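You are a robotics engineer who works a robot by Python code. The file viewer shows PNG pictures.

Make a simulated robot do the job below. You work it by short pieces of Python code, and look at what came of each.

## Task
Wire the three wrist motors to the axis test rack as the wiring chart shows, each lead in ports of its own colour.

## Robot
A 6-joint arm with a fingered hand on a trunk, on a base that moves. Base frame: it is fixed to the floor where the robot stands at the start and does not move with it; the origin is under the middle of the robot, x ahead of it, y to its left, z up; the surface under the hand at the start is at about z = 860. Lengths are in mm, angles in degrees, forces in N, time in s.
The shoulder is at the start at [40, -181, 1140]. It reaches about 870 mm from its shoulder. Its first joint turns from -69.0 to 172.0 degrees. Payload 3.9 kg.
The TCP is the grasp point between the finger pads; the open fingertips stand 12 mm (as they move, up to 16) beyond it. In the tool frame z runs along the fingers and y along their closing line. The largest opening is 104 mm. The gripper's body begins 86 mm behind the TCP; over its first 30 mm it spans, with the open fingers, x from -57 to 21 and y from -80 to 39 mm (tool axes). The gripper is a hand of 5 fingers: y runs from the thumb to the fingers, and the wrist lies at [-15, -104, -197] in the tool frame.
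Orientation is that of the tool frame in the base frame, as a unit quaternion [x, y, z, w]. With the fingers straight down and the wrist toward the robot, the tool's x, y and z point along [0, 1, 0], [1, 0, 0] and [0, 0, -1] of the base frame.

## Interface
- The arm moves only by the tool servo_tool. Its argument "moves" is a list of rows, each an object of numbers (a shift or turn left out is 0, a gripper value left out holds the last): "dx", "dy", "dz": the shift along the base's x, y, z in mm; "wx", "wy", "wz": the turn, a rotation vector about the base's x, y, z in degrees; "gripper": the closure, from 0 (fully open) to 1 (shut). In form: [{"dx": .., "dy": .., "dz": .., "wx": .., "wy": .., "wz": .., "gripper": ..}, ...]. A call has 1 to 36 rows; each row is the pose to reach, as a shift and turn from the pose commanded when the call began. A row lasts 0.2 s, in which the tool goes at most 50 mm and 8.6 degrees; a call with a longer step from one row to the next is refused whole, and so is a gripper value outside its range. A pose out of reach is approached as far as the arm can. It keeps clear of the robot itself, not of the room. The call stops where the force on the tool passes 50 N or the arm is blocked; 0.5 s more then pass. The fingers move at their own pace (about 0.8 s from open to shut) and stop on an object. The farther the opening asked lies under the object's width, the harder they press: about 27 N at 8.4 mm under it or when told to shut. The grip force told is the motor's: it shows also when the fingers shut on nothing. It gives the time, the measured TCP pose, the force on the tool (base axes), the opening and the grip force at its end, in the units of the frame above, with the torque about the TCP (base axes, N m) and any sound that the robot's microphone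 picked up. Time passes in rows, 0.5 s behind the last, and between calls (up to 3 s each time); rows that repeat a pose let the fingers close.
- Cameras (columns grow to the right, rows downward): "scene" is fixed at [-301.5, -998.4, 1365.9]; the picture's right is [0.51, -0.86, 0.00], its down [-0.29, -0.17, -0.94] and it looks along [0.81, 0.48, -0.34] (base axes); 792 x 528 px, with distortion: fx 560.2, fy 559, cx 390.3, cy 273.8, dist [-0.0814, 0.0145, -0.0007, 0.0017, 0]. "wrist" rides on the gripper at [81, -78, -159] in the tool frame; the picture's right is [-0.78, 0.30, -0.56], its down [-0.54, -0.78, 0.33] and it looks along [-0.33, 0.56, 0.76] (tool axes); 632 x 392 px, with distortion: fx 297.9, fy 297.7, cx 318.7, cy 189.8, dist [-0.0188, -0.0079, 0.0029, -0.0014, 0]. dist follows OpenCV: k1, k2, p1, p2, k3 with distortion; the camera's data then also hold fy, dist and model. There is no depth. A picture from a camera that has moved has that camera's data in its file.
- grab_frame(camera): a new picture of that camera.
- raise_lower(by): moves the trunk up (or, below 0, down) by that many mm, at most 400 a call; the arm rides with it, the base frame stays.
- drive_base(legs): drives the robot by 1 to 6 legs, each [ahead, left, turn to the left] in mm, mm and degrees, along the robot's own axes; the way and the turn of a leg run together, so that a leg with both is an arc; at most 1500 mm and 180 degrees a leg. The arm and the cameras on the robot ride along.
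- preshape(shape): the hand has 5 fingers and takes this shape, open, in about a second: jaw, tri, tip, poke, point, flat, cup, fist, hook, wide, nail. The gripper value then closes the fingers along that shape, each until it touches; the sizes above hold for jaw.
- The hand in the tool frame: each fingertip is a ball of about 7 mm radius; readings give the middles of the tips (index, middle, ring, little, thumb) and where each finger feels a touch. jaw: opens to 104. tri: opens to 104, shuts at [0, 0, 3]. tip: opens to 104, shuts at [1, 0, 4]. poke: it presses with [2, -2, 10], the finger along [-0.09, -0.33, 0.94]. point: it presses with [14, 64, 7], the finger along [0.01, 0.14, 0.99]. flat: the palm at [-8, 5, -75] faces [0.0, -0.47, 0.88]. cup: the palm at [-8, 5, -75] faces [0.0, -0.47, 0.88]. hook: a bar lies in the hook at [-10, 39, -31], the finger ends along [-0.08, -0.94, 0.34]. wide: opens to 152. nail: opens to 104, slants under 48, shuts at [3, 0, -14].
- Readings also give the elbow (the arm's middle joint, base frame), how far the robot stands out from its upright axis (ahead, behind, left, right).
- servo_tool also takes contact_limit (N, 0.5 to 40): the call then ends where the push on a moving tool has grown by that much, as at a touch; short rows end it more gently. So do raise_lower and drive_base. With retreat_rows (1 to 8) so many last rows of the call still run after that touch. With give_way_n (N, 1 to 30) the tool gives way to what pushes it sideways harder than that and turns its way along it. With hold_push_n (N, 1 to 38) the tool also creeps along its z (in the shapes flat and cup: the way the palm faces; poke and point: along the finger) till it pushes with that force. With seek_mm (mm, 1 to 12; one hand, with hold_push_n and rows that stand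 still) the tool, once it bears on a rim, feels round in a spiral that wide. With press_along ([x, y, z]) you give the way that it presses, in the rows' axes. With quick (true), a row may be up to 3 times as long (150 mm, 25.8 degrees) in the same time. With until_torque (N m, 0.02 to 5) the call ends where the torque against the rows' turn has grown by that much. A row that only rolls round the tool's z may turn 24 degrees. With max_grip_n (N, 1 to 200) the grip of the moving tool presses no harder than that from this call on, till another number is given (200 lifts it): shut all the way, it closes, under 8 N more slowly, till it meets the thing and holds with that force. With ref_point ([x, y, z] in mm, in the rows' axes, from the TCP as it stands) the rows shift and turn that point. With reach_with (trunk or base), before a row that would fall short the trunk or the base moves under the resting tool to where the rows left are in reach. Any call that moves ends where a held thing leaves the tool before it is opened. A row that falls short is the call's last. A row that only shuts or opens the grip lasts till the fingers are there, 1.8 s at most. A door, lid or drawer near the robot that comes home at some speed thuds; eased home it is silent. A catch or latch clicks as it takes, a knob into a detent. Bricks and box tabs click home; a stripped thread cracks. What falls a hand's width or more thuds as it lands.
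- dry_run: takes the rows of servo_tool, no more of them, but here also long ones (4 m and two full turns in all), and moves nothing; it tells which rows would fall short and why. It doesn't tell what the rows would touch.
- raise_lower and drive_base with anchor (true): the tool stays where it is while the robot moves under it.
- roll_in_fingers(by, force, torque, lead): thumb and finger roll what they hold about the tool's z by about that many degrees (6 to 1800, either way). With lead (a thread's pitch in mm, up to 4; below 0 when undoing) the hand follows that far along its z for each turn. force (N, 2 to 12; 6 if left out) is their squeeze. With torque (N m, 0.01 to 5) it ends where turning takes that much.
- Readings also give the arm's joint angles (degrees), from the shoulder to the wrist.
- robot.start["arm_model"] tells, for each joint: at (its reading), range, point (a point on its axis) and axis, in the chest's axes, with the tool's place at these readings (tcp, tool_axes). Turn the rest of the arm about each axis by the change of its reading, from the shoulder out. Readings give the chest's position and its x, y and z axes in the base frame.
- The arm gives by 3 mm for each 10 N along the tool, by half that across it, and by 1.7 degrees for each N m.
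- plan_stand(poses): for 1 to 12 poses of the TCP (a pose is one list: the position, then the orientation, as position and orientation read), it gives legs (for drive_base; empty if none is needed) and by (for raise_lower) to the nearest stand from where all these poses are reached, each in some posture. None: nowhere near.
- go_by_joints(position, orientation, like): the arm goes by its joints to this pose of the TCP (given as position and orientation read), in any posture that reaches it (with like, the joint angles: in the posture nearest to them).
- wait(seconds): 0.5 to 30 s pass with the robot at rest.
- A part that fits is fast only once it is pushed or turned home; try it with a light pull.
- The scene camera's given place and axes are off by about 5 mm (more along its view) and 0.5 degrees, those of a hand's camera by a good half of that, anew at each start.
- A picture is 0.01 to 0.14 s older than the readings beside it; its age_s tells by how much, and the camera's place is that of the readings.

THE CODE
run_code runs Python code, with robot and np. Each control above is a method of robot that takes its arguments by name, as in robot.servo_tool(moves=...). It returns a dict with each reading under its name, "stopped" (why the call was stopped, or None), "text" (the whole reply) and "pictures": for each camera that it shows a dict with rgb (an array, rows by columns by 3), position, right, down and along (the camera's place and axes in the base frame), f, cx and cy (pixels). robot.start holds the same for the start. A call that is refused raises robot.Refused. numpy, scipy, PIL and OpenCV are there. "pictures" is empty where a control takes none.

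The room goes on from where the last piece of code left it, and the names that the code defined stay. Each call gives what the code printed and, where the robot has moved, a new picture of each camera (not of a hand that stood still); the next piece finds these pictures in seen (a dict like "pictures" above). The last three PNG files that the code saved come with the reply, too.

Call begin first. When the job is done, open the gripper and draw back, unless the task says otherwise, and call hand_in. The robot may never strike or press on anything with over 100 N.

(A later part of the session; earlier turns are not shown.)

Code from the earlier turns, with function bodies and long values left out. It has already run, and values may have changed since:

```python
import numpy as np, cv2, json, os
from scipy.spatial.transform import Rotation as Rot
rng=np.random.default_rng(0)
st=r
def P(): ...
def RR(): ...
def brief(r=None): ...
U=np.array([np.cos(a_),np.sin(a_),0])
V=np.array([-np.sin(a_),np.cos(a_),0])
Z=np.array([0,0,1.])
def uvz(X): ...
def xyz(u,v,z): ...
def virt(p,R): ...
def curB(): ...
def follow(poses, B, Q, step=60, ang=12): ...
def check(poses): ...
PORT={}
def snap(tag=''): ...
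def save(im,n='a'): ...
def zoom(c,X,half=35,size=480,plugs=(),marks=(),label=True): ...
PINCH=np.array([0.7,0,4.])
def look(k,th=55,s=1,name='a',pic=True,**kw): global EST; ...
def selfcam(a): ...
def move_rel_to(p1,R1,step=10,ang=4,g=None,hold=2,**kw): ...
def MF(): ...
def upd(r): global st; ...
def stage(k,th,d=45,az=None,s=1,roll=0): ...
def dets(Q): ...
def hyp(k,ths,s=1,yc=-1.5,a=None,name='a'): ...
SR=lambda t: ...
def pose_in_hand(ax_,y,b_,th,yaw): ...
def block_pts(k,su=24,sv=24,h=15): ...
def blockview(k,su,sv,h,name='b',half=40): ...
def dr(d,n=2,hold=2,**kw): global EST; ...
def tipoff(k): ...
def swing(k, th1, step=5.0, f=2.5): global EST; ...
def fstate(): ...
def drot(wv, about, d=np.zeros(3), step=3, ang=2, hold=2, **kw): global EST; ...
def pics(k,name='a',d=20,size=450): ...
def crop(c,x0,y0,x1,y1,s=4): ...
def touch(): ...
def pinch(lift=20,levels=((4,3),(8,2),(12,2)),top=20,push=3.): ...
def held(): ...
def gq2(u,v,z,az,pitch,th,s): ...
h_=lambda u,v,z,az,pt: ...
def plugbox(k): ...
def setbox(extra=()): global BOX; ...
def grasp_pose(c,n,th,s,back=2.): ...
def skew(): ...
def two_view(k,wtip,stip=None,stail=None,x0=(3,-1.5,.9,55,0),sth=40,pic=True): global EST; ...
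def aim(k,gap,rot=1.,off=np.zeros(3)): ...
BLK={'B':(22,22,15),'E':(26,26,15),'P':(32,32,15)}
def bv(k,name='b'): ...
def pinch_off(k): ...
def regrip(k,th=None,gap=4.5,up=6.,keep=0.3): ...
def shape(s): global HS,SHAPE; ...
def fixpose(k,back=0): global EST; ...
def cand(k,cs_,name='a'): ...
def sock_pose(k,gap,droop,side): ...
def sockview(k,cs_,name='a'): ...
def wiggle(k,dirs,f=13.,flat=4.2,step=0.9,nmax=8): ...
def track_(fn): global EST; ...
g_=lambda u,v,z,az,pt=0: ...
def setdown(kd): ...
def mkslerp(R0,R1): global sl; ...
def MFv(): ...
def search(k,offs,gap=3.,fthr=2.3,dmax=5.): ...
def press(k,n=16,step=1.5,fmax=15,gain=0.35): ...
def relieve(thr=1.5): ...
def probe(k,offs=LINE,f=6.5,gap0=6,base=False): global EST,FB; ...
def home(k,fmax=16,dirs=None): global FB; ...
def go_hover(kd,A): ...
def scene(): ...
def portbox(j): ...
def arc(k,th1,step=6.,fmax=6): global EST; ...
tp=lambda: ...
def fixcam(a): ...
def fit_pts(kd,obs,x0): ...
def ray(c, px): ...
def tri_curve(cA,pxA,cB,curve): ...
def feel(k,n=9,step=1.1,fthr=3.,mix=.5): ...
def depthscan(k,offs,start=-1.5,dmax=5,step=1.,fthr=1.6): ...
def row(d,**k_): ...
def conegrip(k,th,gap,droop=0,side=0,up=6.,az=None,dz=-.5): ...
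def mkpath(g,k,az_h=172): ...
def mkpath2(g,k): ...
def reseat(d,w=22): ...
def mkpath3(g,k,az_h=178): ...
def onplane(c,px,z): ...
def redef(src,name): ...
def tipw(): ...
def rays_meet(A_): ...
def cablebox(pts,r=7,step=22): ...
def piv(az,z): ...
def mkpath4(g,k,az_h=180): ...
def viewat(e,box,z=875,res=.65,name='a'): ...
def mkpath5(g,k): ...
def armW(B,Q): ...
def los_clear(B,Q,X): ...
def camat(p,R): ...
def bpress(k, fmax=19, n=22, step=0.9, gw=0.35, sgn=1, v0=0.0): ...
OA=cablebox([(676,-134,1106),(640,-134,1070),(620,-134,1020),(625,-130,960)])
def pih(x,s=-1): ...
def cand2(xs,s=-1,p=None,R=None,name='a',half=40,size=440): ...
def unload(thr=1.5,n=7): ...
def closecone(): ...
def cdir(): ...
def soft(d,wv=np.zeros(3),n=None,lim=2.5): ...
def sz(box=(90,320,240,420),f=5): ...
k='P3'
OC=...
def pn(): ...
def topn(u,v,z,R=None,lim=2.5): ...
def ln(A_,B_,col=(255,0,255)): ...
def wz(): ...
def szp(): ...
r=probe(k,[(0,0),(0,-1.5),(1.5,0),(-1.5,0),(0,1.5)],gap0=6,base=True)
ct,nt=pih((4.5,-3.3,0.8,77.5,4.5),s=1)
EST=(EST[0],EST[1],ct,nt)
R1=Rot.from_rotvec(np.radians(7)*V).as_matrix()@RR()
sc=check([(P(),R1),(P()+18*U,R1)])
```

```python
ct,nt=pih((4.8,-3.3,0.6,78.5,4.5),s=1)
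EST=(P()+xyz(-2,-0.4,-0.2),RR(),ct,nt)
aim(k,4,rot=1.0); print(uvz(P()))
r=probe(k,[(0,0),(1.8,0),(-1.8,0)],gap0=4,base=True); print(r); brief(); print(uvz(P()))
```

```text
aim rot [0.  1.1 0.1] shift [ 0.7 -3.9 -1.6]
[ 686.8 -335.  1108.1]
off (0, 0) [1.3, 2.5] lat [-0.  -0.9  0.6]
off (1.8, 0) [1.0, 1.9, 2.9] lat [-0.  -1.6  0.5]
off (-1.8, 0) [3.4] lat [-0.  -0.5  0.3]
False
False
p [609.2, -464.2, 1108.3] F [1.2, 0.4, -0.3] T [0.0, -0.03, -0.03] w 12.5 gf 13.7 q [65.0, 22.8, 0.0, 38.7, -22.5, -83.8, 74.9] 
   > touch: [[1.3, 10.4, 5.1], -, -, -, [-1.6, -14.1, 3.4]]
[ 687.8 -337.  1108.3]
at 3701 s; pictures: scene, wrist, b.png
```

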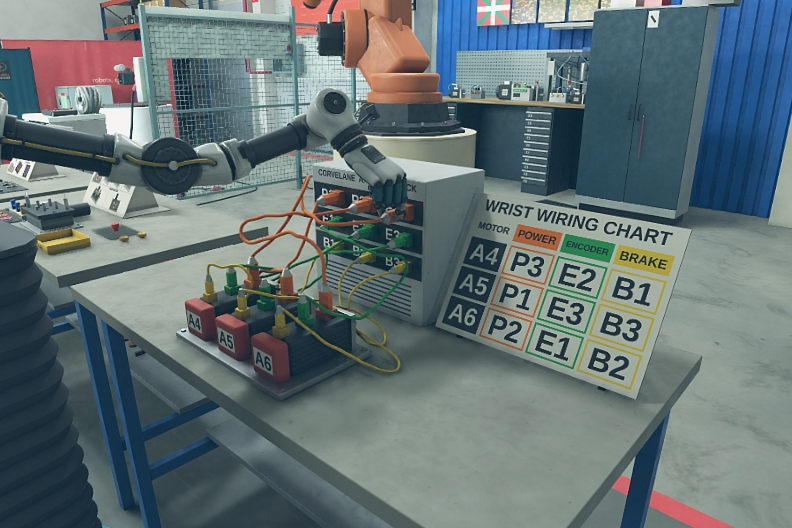

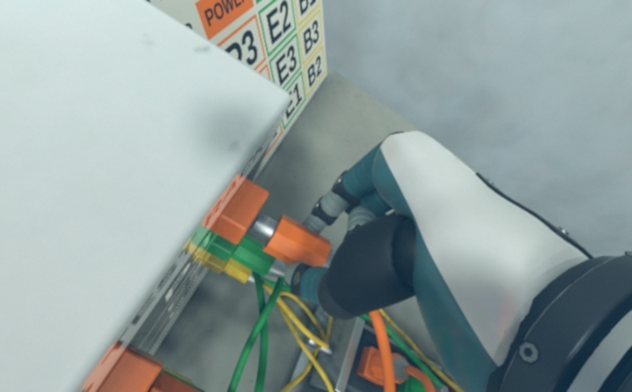

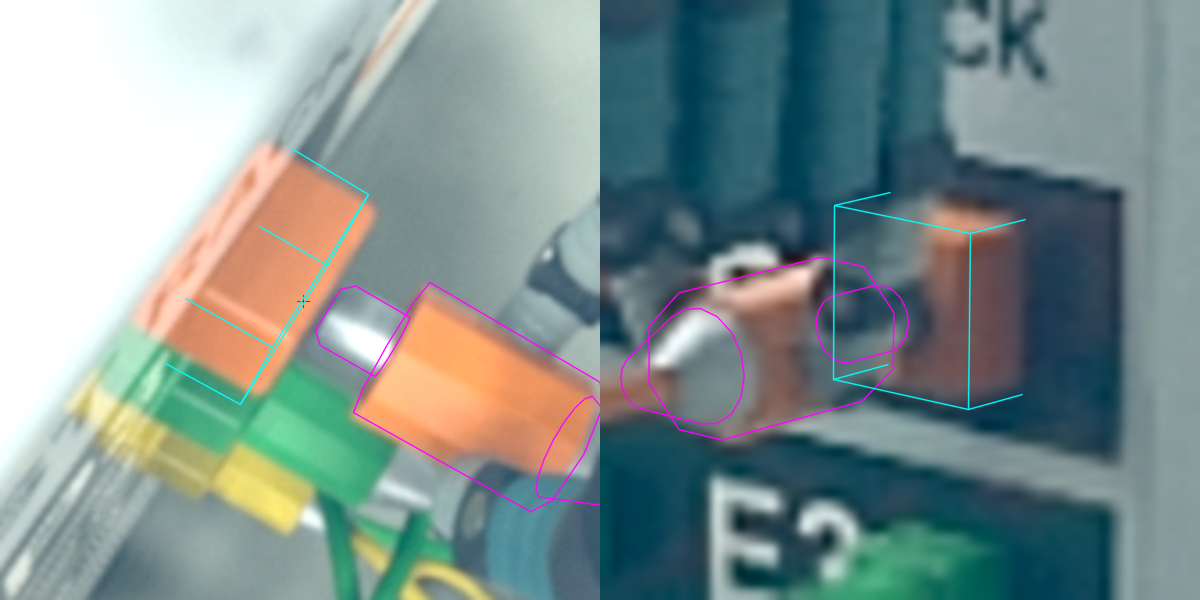

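```python
def mv(d,n=1,hold=2):
    d=np.array(d,float)
    rows=[dict(dx=float(d[0]*i/n),dy=float(d[1]*i/n),dz=float(d[2]*i/n)) for i in range(1,n+1)]
    upd(robot.servo_tool(moves=rows+[rows[-1]]*hold))
def poke(dv,dz,fl=2.0,dmax=9,back=True):
    # from the present spot: shift sideways, creep forward until the push passes fl; come back unless it went in
    mv(dv*V+dz*Z); f0=MF(); d=0; log=[]
    while d<dmax:
        s=1.5 if (not log or log[-1][1]<0.8) else 0.8
        mv(s*U); d+=s; f=MF()-f0; log.append((d,-f[0],f[1],f[2]))
        if -f[0]>fl: break
    print('poke',(dv,dz),'P',uvz(P()),' '.join('%.1f:%.1f(%.1f,%.1f)'%l for l in log))
    if d>=dmax: return True
    mv(-d*U); return False
mv(-1.0*U); print(uvz(P()))
# present spot is about 2 mm right of the aimed one
ok=poke(1.0,-2.2)
if not ok: ok=poke(-1.0,-2.2)
print(ok)
a=snap('w'); save(np.hstack([zoom(selfcam(a),PORT[k],40,600),zoom(scene(),PORT[k]-25*U,45,600)]),'z')
```

```text
[ 686.7 -335.9 1109.9]
poke (1.0, -2.2) P [ 690.7 -336.9 1106.7] 1.5:0.3(0.2,-0.6) 3.0:1.8(0.4,-0.4) 3.8:3.4(-0.0,-0.0)
poke (-1.0, -2.2) P [ 690.1 -337.2 1104.2] 1.5:0.6(0.5,-0.1) 3.0:1.4(0.6,-0.0) 3.8:2.7(0.4,0.5)
False
at 3710 s; pictures: scene, wrist, z.png
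```

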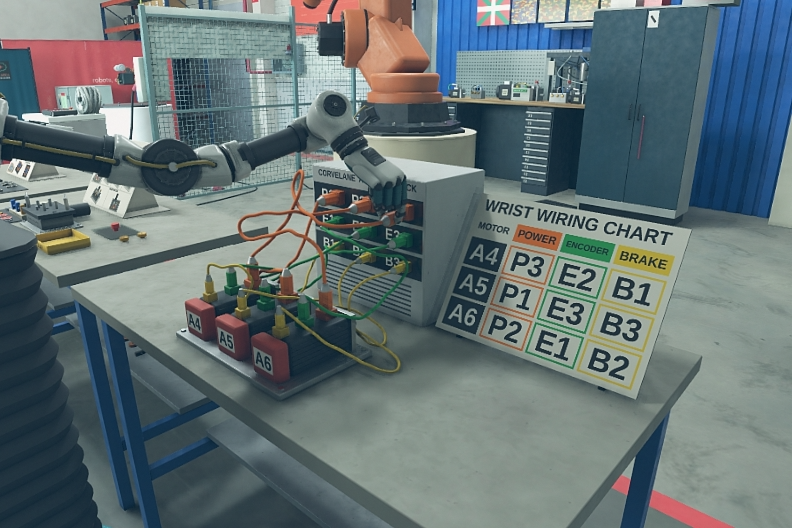

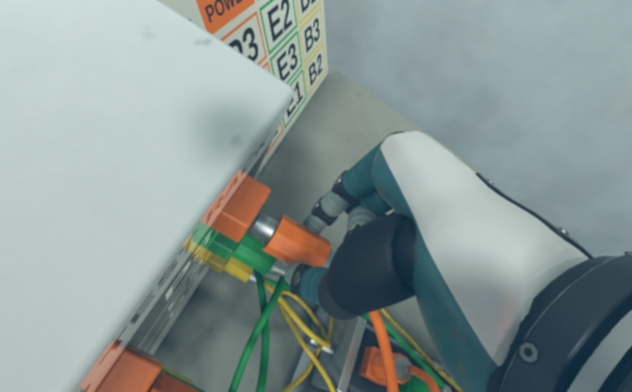

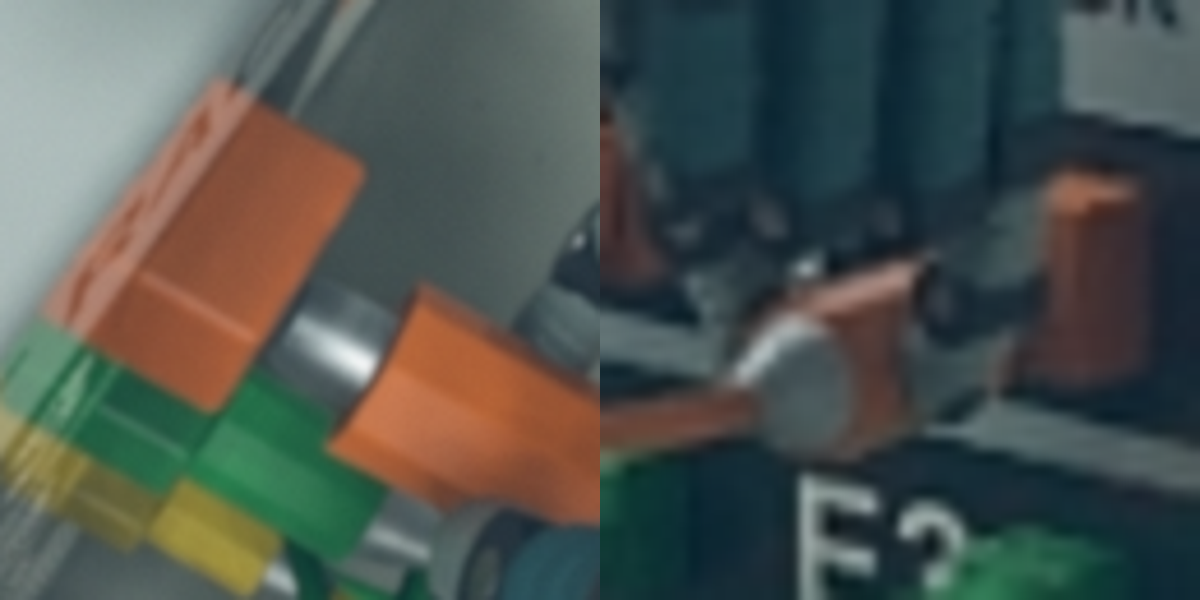

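```python
R1=Rot.from_rotvec(-np.radians(14)*Z).as_matrix()@RR()
pc=P()+RR()@PINCH-32*U+4*Z
p1=pc-R1@PINCH
sc=check([(P()-20*U,RR()),(p1,R1)])
if sc[0]>8:
    mv(-20*U,n=3,hold=0); move_rel_to(p1,R1,step=8,ang=4,hold=3)
    look(k,78,pic=False); hyp(k,(72,79,86),yc=None); print(uvz(P()),MF())
```

```text
path score 22.2 endq [ 62.5  22.6   0.   42.1 -25.6 -92.8  86.3] hand clear [38.  4.]
fit [ 5.5 -2.8  1.1 77.9  6.9] tip-port uvz [-33.2 -10.9  -3. ] axis err [-0.  -0.6 15.8]
72 [ 4.9 -2.8  1.  72.2  9.3]
79 [ 5.5 -2.8  1.1 78.8  6.5]
86 [ 5.7 -3.1  1.2 85.5  3.7]
[ 654.8 -336.6 1108. ] [ 0.  -0.1 -0. ]
at 3712 s; pictures: scene, wrist, a.png
```

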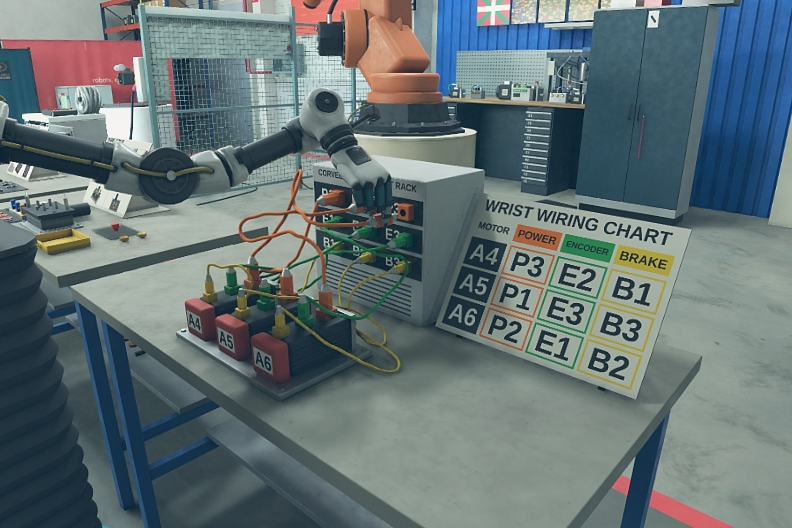

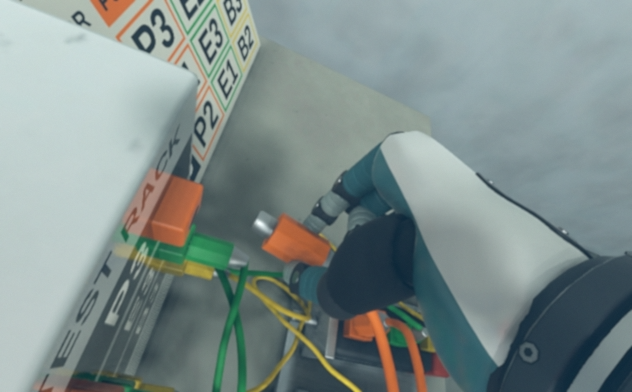

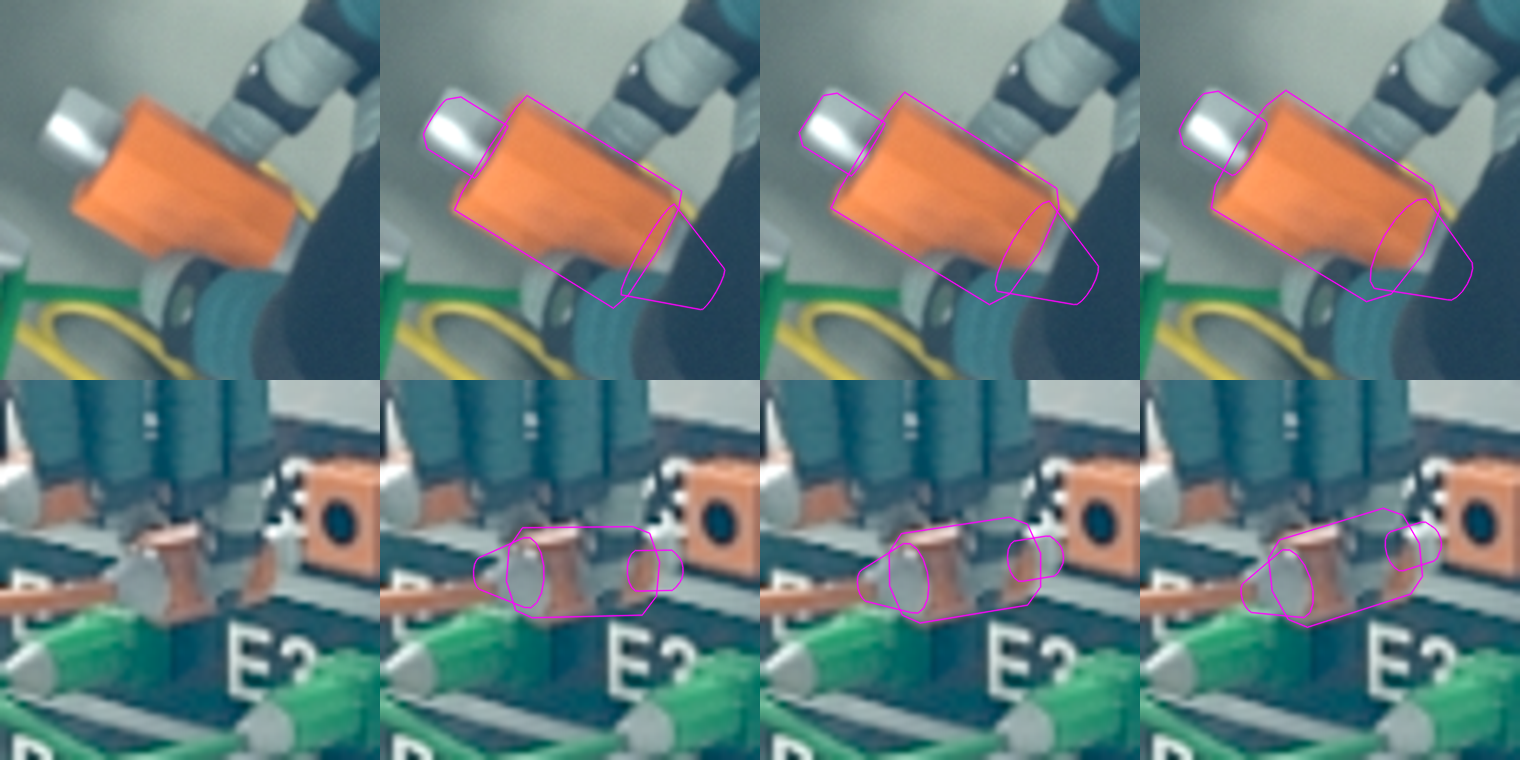

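```python
EST=(P()+xyz(-1.5,-0.4,-0.2),RR(),EST[2],EST[3])
two_view(k,(56,113),(295,168),(110,211),x0=(5.6,-3,1.1,83,5),sth=4)
print(uvz(EST[0]+EST[1]@(EST[2]+31.25*EST[3])-PORT[k]), uvz(EST[1]@EST[3]))
a=snap('w'); c=virt(EST[0],EST[1]); c['rgb']=a['rgb']
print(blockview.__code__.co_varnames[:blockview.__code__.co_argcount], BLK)
bv(k)
```

```text
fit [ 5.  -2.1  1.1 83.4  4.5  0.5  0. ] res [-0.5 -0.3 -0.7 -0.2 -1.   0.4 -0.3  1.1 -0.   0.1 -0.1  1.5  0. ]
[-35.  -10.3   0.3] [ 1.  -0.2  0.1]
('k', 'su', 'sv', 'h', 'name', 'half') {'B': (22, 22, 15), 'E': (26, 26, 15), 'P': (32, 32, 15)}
at 3712 s; pictures: a.png, b.png
```

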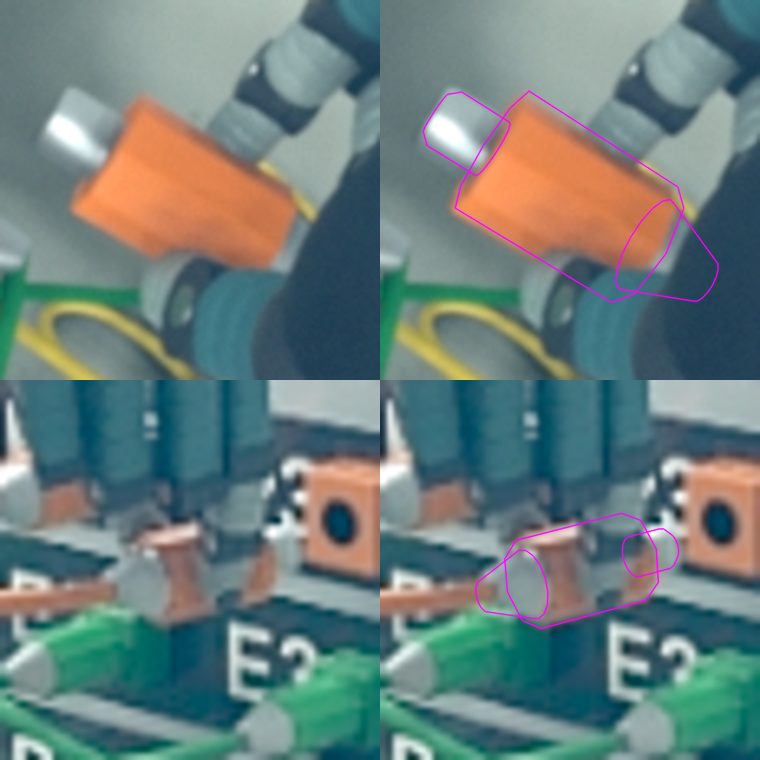

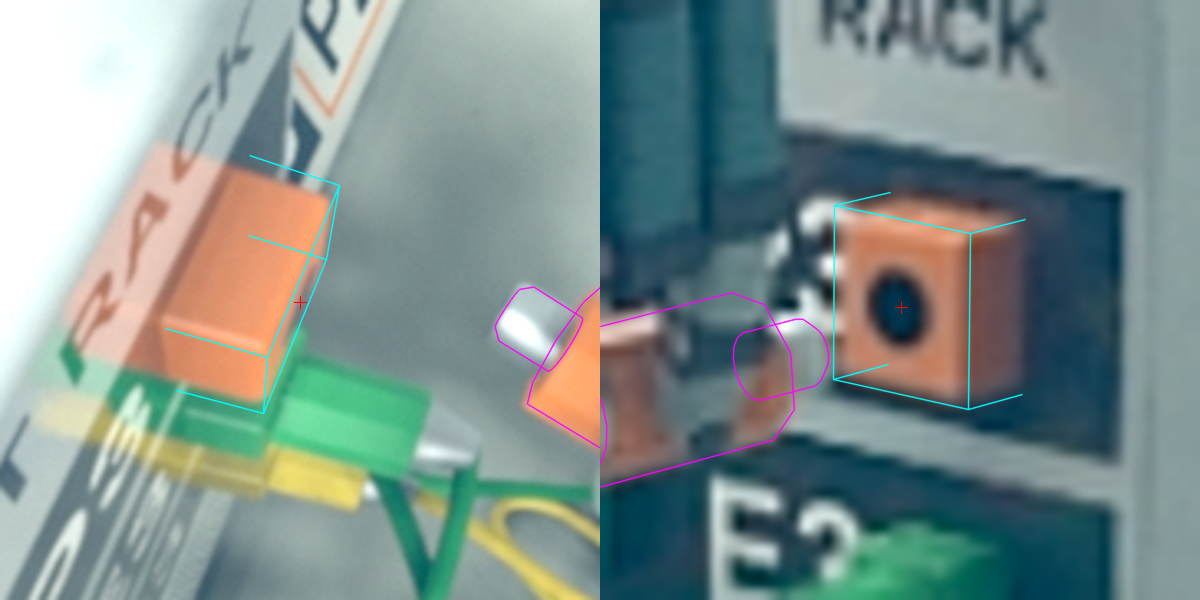

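```python
es=[stage(k,84,30,az=4),stage(k,84,-12,az=4)]
print(stage(k,84,30,az=4)[1].round(2), stage(k,84,30)[1].round(2))
Rz=Rot.from_rotvec(np.radians(4.5)*Z).as_matrix()
es=[(stage(k,84,d)[0],Rz@stage(k,84,d)[1]) for d in (30,-12)]
check(es)
q0=np.array(st['joint angles'],float); B0=curB(); N=800
Bs=np.c_[rng.uniform(-40,20,N),rng.uniform(0,260,N),rng.uniform(-10,30,N),rng.uniform(150,195,N)]
sc,Q=follow([(P(),RR())]+es,Bs,np.tile(q0,(N,1)))
for i in np.argsort(-(sc-0.02*np.linalg.norm((Bs-B0)*[1,1,5,1],axis=1)))[:5]: print(Bs[i].round(),sc[i].round(1),Q[i].round())
```

```text
[[ 1.  -0.2  0.1]
 [-0.2 -1.  -0. ]
 [ 0.1  0.  -1. ]] [[ 1.  -0.2  0.1]
 [-0.2 -1.  -0. ]
 [ 0.1  0.  -1. ]]
path score -99.0 endq [0. 0. 0. 0. 0. 0. 0.] hand clear [14.  4.]
[ 12. 140.  12. 184.] 16.1 [ 73.  26.   0.  22. -27. -80.  77.]
[ -6. 145.  20. 194.] 15.7 [ 69.  35.   0.  23. -22. -80.  77.]
[ 12.  79.   7. 191.] 15.7 [ 72.  15.   0.  24. -31. -84.  81.]
[ -2. 132.  18. 189.] 15.2 [ 68.  33.   0.  28. -22. -84.  77.]
[ 10. 176.  21. 183.] 14.9 [ 63.  41.   0.  33. -15. -85.  73.]
at 3712 s; pictures: none, as the robot has not moved
```

```python
ct,nt=EST[2],EST[3]; off=EST[0]-P()
Rz=Rot.from_rotvec(np.radians(14)*Z).as_matrix()
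Ra=Rz@RR()
print('axis after yaw back',uvz(Ra@nt))
tip_t_=ct+31.25*nt
def p_tip(u,v,z,R): return xyz(u,v,z)-R@tip_t_-off
pa=p_tip(712,-333,1082,Ra); pb=p_tip(733.5,-333,1082,Ra)
pinch_b=pb+Ra@PINCH
Rc=Rot.from_rotvec(-np.radians(32)*V).as_matrix()@Ra
pinch_c=pinch_b+6.5*Z
pc_=pinch_c-Rc@PINCH
print(uvz(pinch_b),uvz(pinch_c))
check([(pa,Ra)]); check([(pa,Ra),(pb,Ra)]); check([(pa,Ra),(pb,Ra),(pc_,Rc)])
```

```text
axis after yaw back [ 1.  -0.   0.1]
[ 699.  -335.  1079.6] [ 699.  -335.  1086.1]
path score 22.1 endq [ 59.   23.5   0.   43.9 -20.2 -83.6  76. ] hand clear [35.  0.]
path score 22.1 endq [ 66.9  22.    0.   29.  -23.8 -76.4  78.1] hand clear [19.  4.]
path score 7.7 endq [ 36.7  28.6   0.   70.4 -12.8 -65.5  99. ] hand clear [19.  4.]
at 3712 s; pictures: none, as the robot has not moved
```

```python
setbox()
check([(pa,Ra),(pb,Ra),(pc_,Rc)])
for dth in (20,26):
    Rc2=Rot.from_rotvec(-np.radians(dth)*V).as_matrix()@Ra
    setbox(OA+OC); check([(pa,Ra),(pb,Ra),(pinch_c-Rc2@PINCH,Rc2)])
print(uvz(np.array(st['elbow'])))
Pw=armW(curB()[None],np.array([[36.7,28.6,0,70.4,-12.8,-65.5,99.]]))[0]; print([uvz(x).round() for x in Pw])
```

```text
path score 22.1 endq [ 36.7  28.6   0.   70.4 -12.8 -65.5  99. ] hand clear [19.  4.]
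path score 22.1 endq [ 46.   26.3   0.   61.6 -13.9 -73.9  88.4] hand clear [19.  4.]
path score 18.0 endq [ 41.2  27.5   0.   66.6 -12.9 -70.2  93.4] hand clear [19.  4.]
[ 342.9 -115.7 1205.9]
[array([  44.,   52., 1326.]), array([  51.,  -18., 1326.]), array([ 263., -156., 1110.]), array([ 363., -174., 1116.]), array([ 542., -235., 1217.]), array([ 575., -268., 1187.])]
at 3712 s; pictures: none, as the robot has not moved
```

```python
track_(lambda: move_rel_to(pa,Ra,step=8,ang=4,hold=3))
EST=(P()+off,RR(),ct,nt)
print(uvz(EST[0]+EST[1]@tip_t_), MF())
bv(k)
a=snap('w'); X=xyz(715,-333,1085)
save(np.hstack([zoom(selfcam(a),X,50,500),zoom(scene(),X-15*U,55,500,plugs=[('P',EST[0]+EST[1]@ct,EST[1]@nt)])]),'z')
```

```text
[ 713.4 -332.8 1082.6] [-0.  -0.1 -0.6]
at 3714 s; pictures: scene, wrist, b.png, z.png
```

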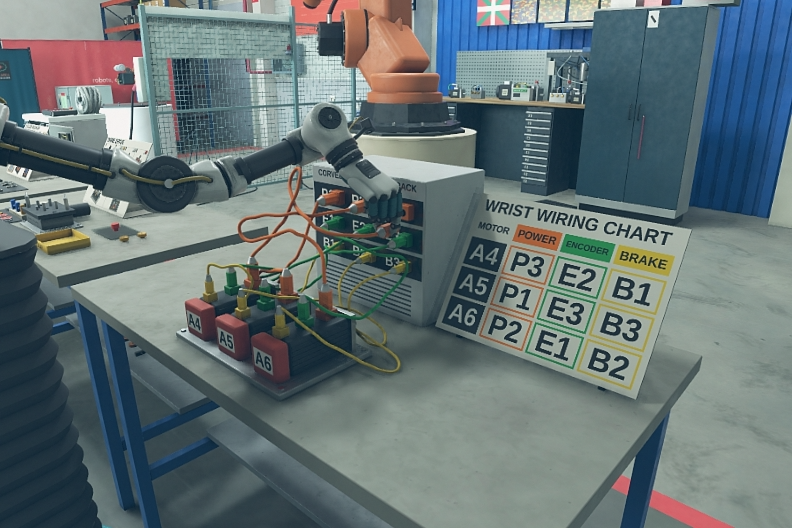

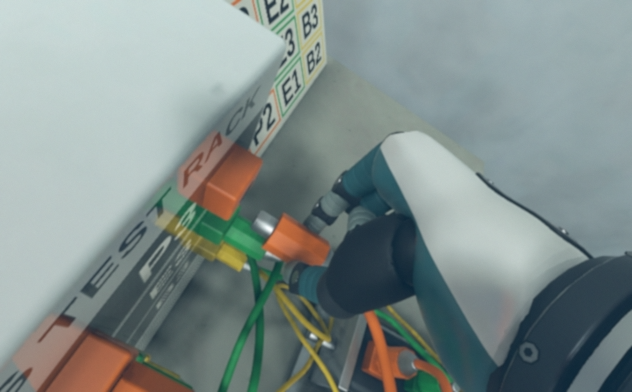

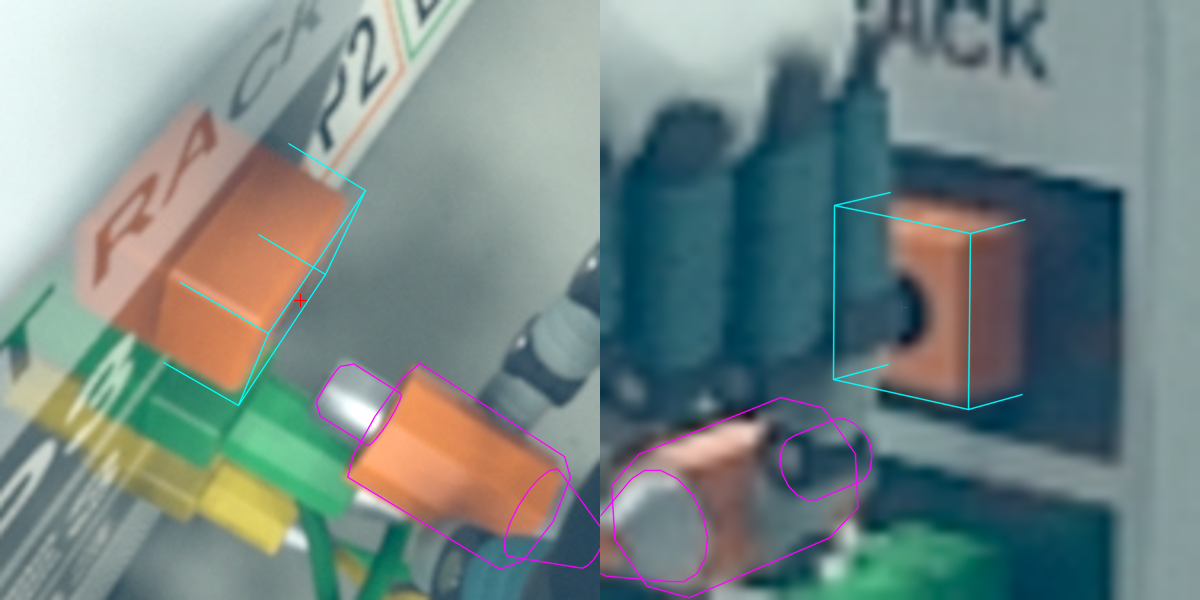

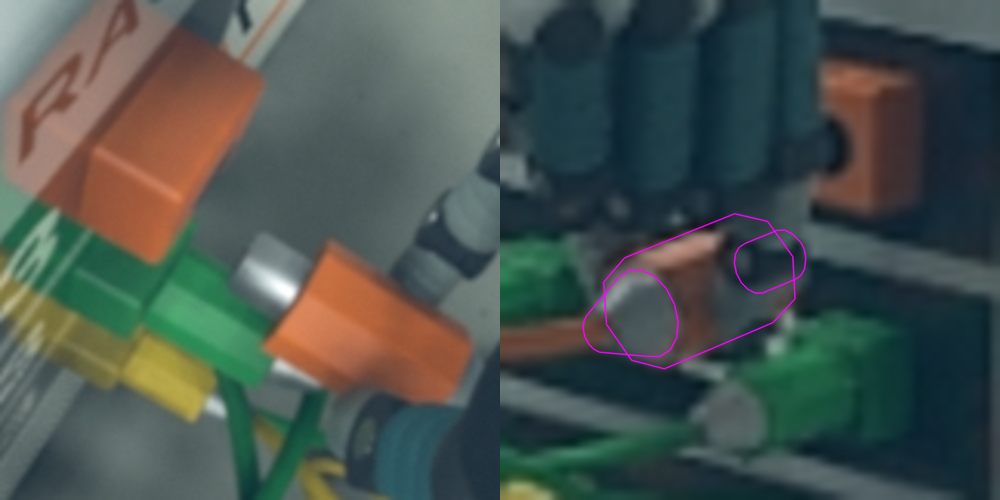

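```python
soft(21.5*U,n=6,lim=2); print(uvz(P()+off+RR()@tip_t_))
tl=[np.vstack([wz(),szp()])]
if not st['stopped']:
    for i in range(2):
        R1=Rot.from_rotvec(-np.radians(13)*V).as_matrix()@RR()
        d=(RR()-R1)@PINCH+3.0*Z
        soft(d,-13*V,n=5,lim=3); print(pn())
        tl.append(np.vstack([wz(),szp()]))
        if st['stopped']: break
save(np.hstack(tl),'z')
cand2([(5,-2.5,1,50,4),(5,-2.5,1,58,4)],s=1,p=P()+off,half=38,size=420)
```

```text
None [ 0.3 -0.2 -0.2] [ 698.7 -334.2 1083.9] []
[ 734.7 -332.3 1082.6]
None [ 0.1 -0.9 -1.9] [ 697.3 -335.  1085.9] []
[ 699.5 -334.9 1082.5]
None [ 0.4 -0.1 -2. ] [ 697.4 -334.8 1089.2] []
[ 700.4 -334.7 1086.4]
at 3719 s; pictures: scene, wrist, z.png, a.png
```

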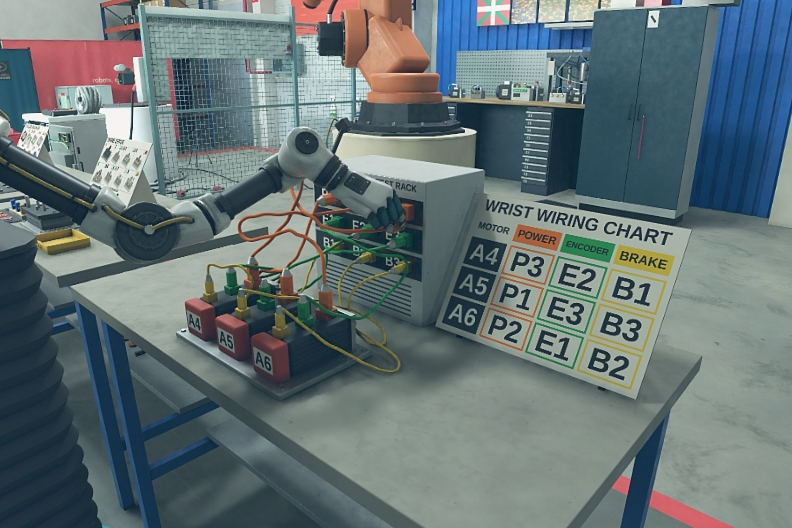

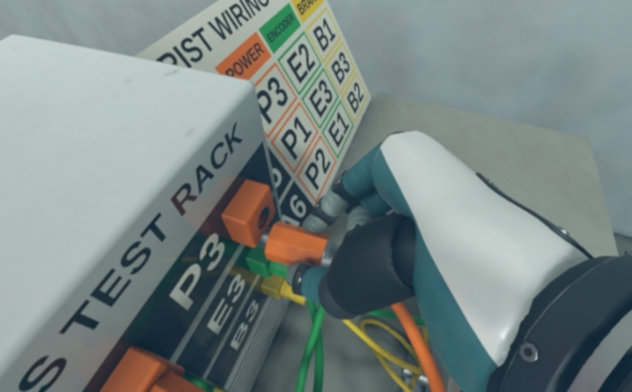

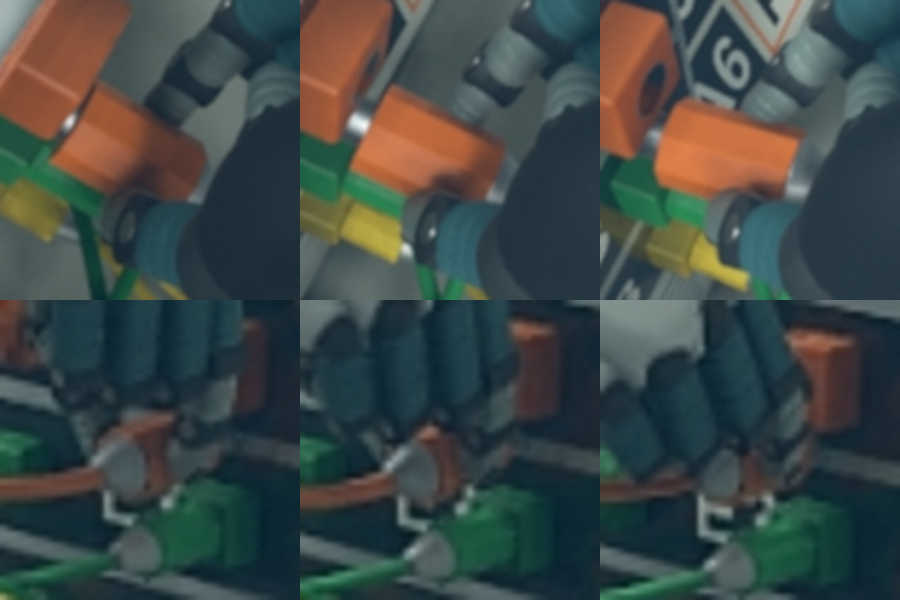

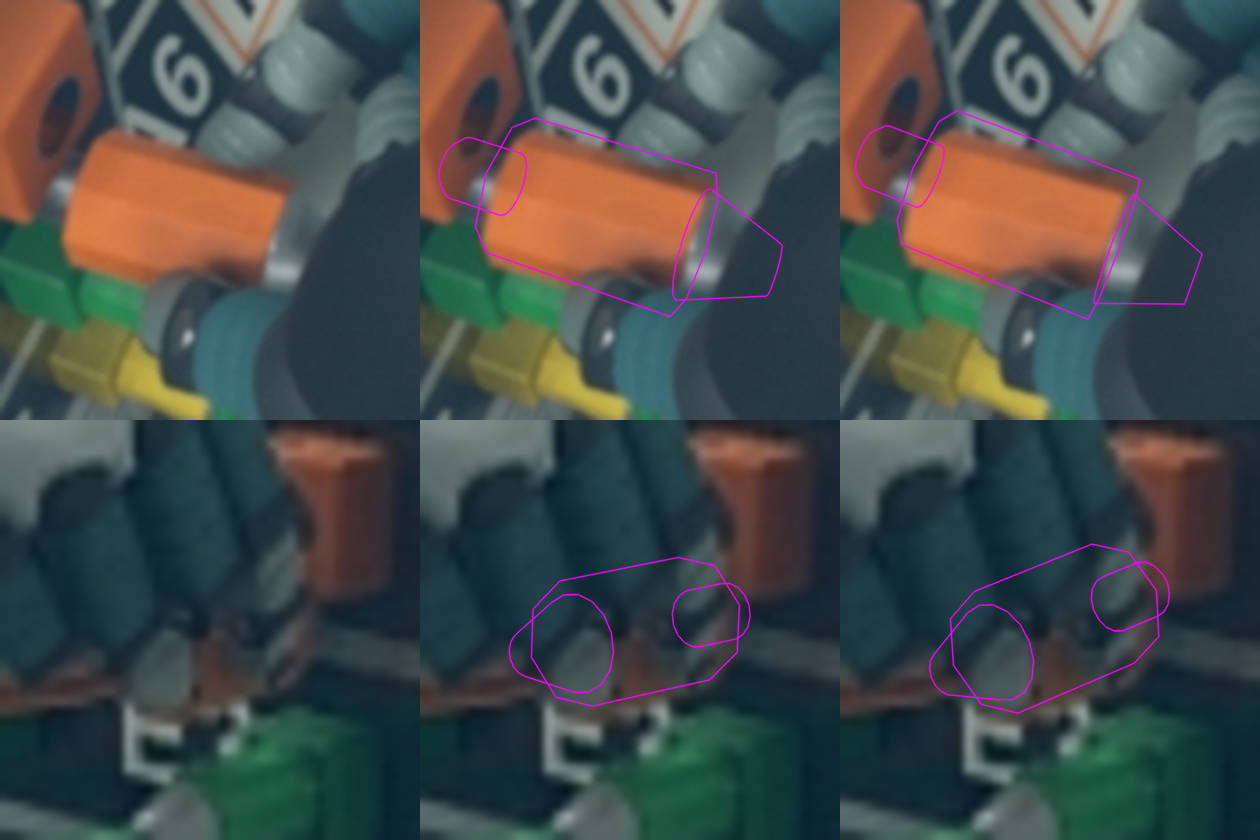

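```python
mv(-1.5*Z,hold=0); mv(-22*U,n=3,hold=0); mv(22*Z-4*U,n=3,hold=3)
look(k,54,pic=False); hyp(k,(50,56,62),yc=None); print(MF(),touch())
```

```text
pnp ['P3'] shift uvz [-0.6  0.1 -0.3] [0.0, 0.02, 0.01] res 0.1
fit [ 5.4 -2.4  1.  54.2  9.6] tip-port uvz [-16.3  -3.6  -0.4] axis err [0.  1.7 5.5]
50 [ 5.4 -2.3  1.  50.2 11.1]
56 [ 5.4 -2.4  1.  56.2  8.9]
62 [ 5.9 -2.4  1.2 62.   6.6]
[ 0.4 -0.2 -0.2] ['touch: [[1.1, 10.6, 5.7], -, -, -, [0.8, -14.1, 3.0]]']
at 3722 s; pictures: scene, wrist, a.png
```

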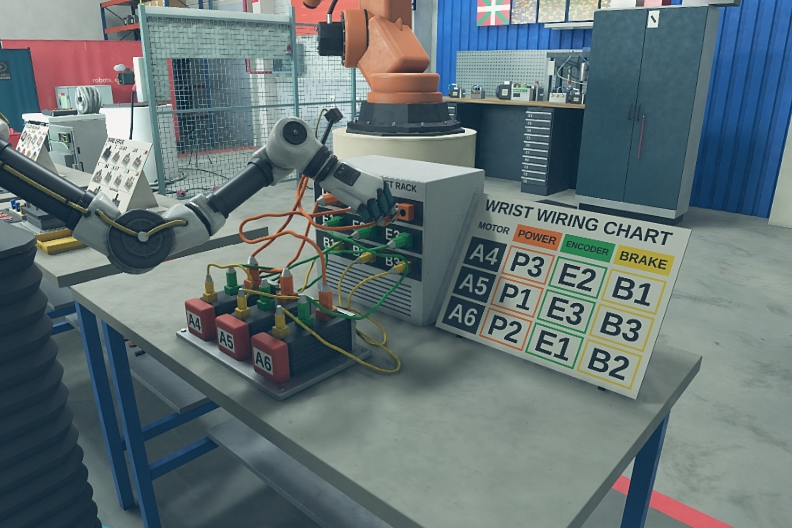

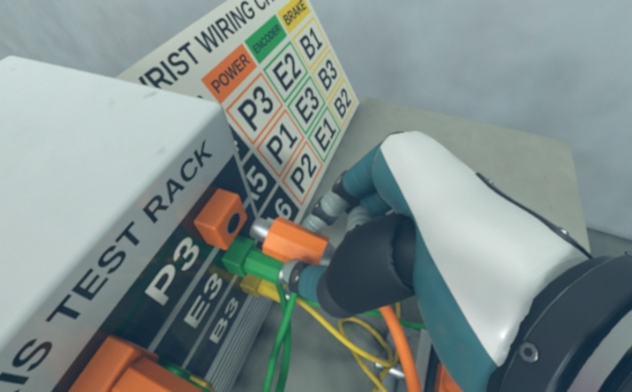

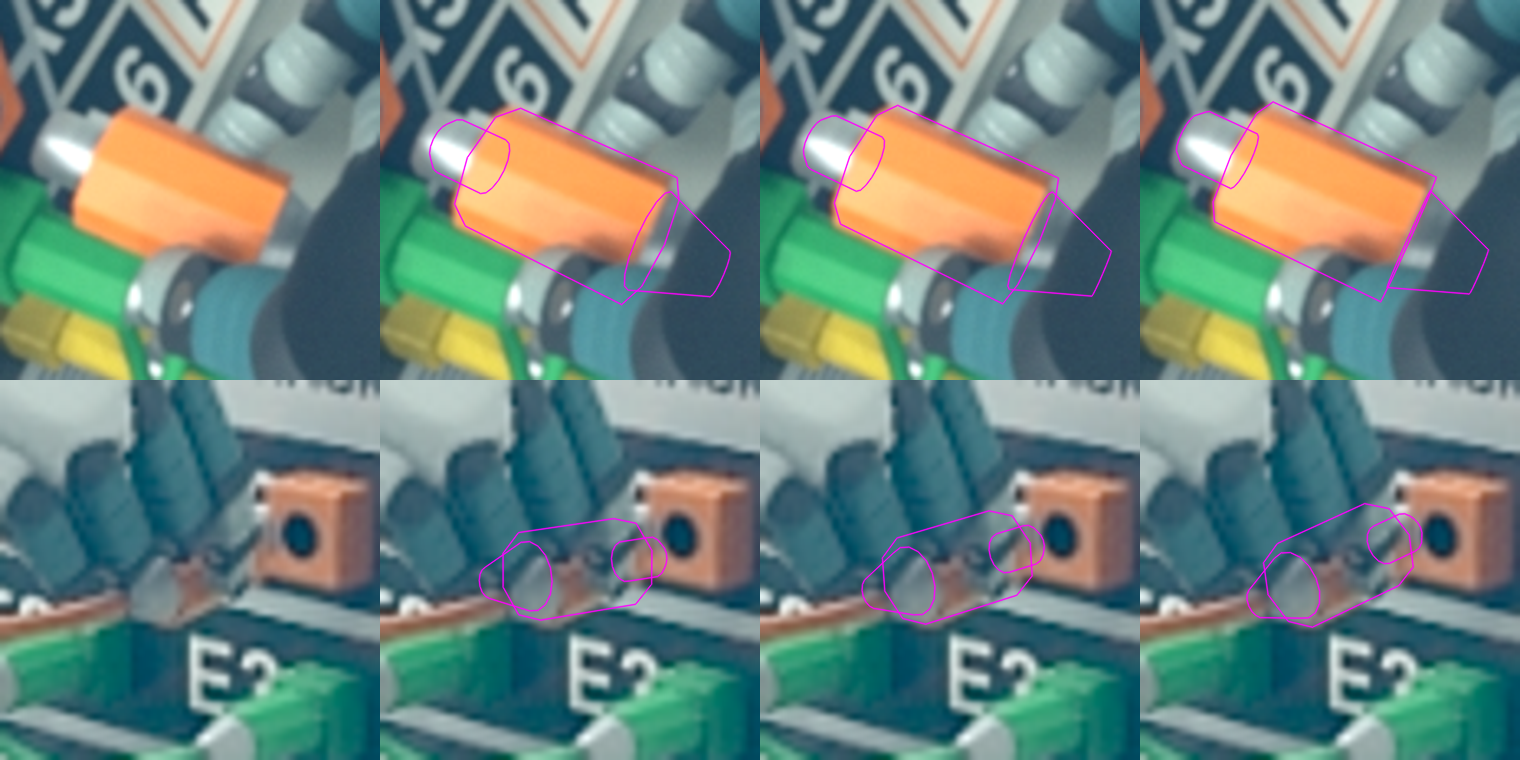

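```python
two_view(k,(45,140),(275,156),(118,222),x0=(6,-2.4,0.5,62,6),sth=5)
aim(k,5,rot=1.0); fixpose(k); bv(k); brief()
print(uvz(EST[0]+EST[1]@(EST[2]+31.25*EST[3])-PORT[k]))
```

```text
fit [ 6.5 -2.4  1.  58.   6.7  0.2  0. ] res [-0.1 -0.3 -0.6  0.2  0.1 -0.6  0.2 -0.   0.5 -0.8  0.1  0.5  0. ]
aim rot [0.1 5.4 2.5] shift [10.2  1.5 -2.1]
pnp ['P3'] shift uvz [-0.7 -1.6  0.2] [-0.0, -0.01, -0.05] res 0.2
no fix
p [603.0, -460.7, 1109.1] F [0.37, -0.37, -0.5] T [-0.02, 0.01, -0.06] w 12.8 gf 14.3 q [43.3, 29.0, 0.0, 70.9, -9.6, -79.3, 86.0] 
   > touch: [[0.6, 10.4, 4.9], -, -, -, [-0.3, -13.1, 2.7]]
[-5.  0.  0.]
at 3723 s; pictures: scene, wrist, a.png, b.png
```

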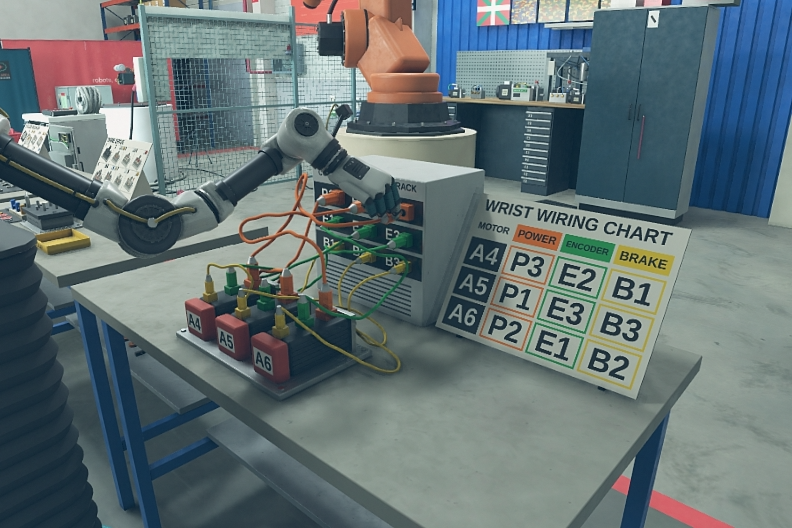

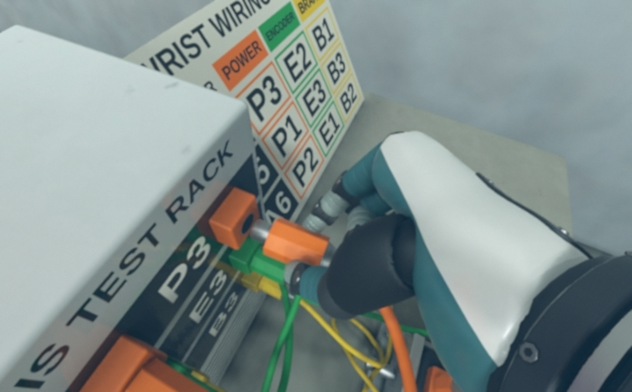

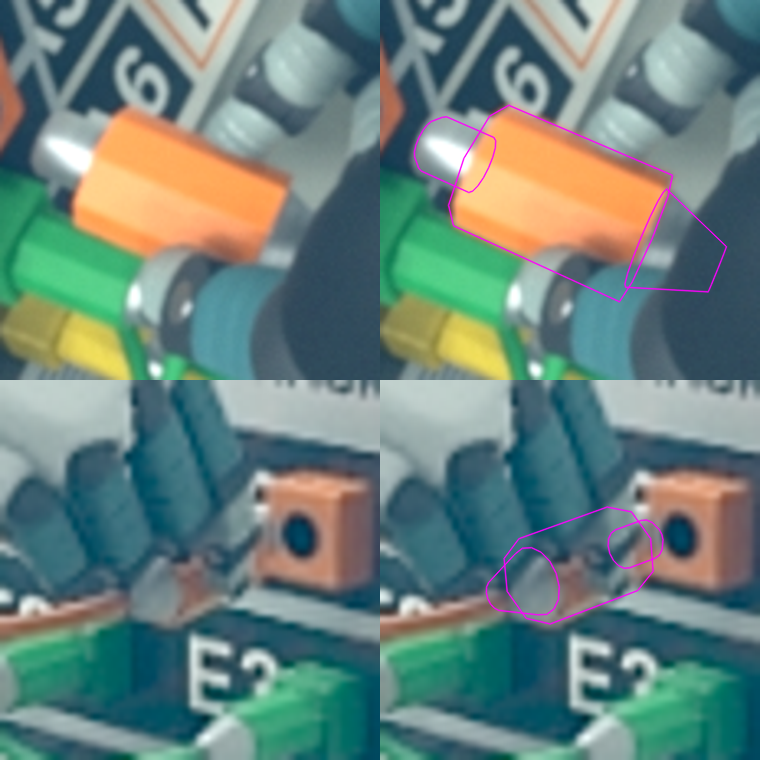

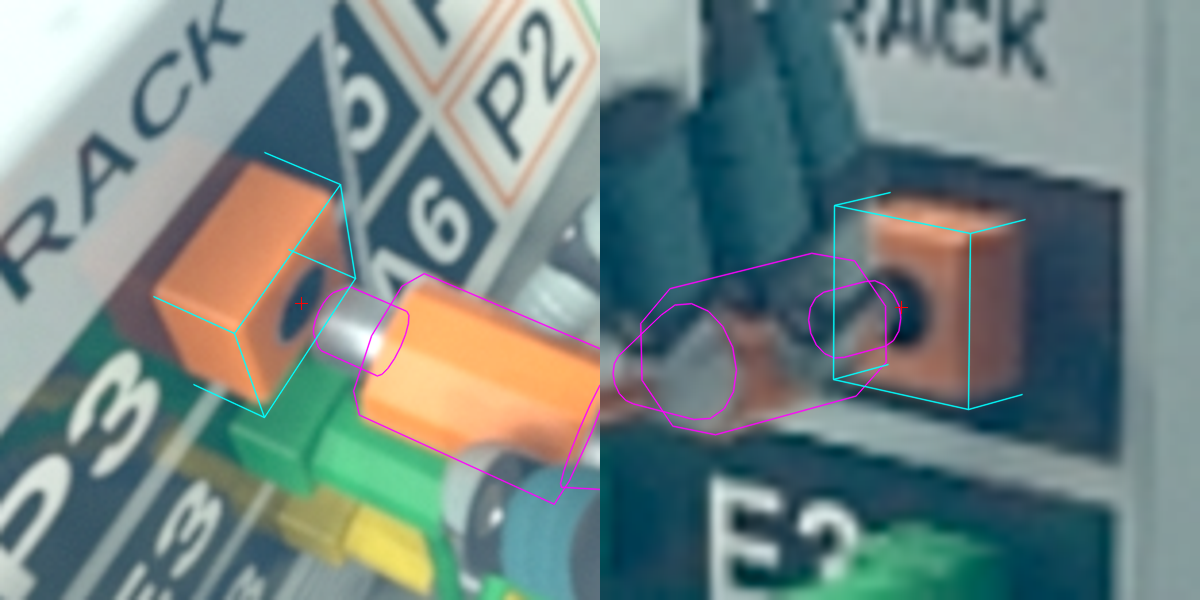

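```python
r=probe(k,[(0,0)],gap0=5,base=True); print(r); brief(); print(uvz(P())); sockview(k,[(3,0,0),(5,0,0),(7,0,0)])
```

```text
off (0, 0) [0.0, -0.1, 2.0, 3.9] lat [-0.  -1.1 -0.7]
False
False
p [605.6, -463.0, 1110.7] F [-0.19, -0.03, -0.43] T [0.02, 0.01, -0.06] w 12.9 gf 14.3 q [43.8, 28.7, 0.0, 70.1, -9.9, -79.0, 85.9] 
   > touch: [[0.2, 11.0, 4.8], -, -, -, [-1.1, -12.9, 3.0]]
[ 684.  -336.6 1110.7]
at 3729 s; pictures: scene, wrist, b.png, a.png
```

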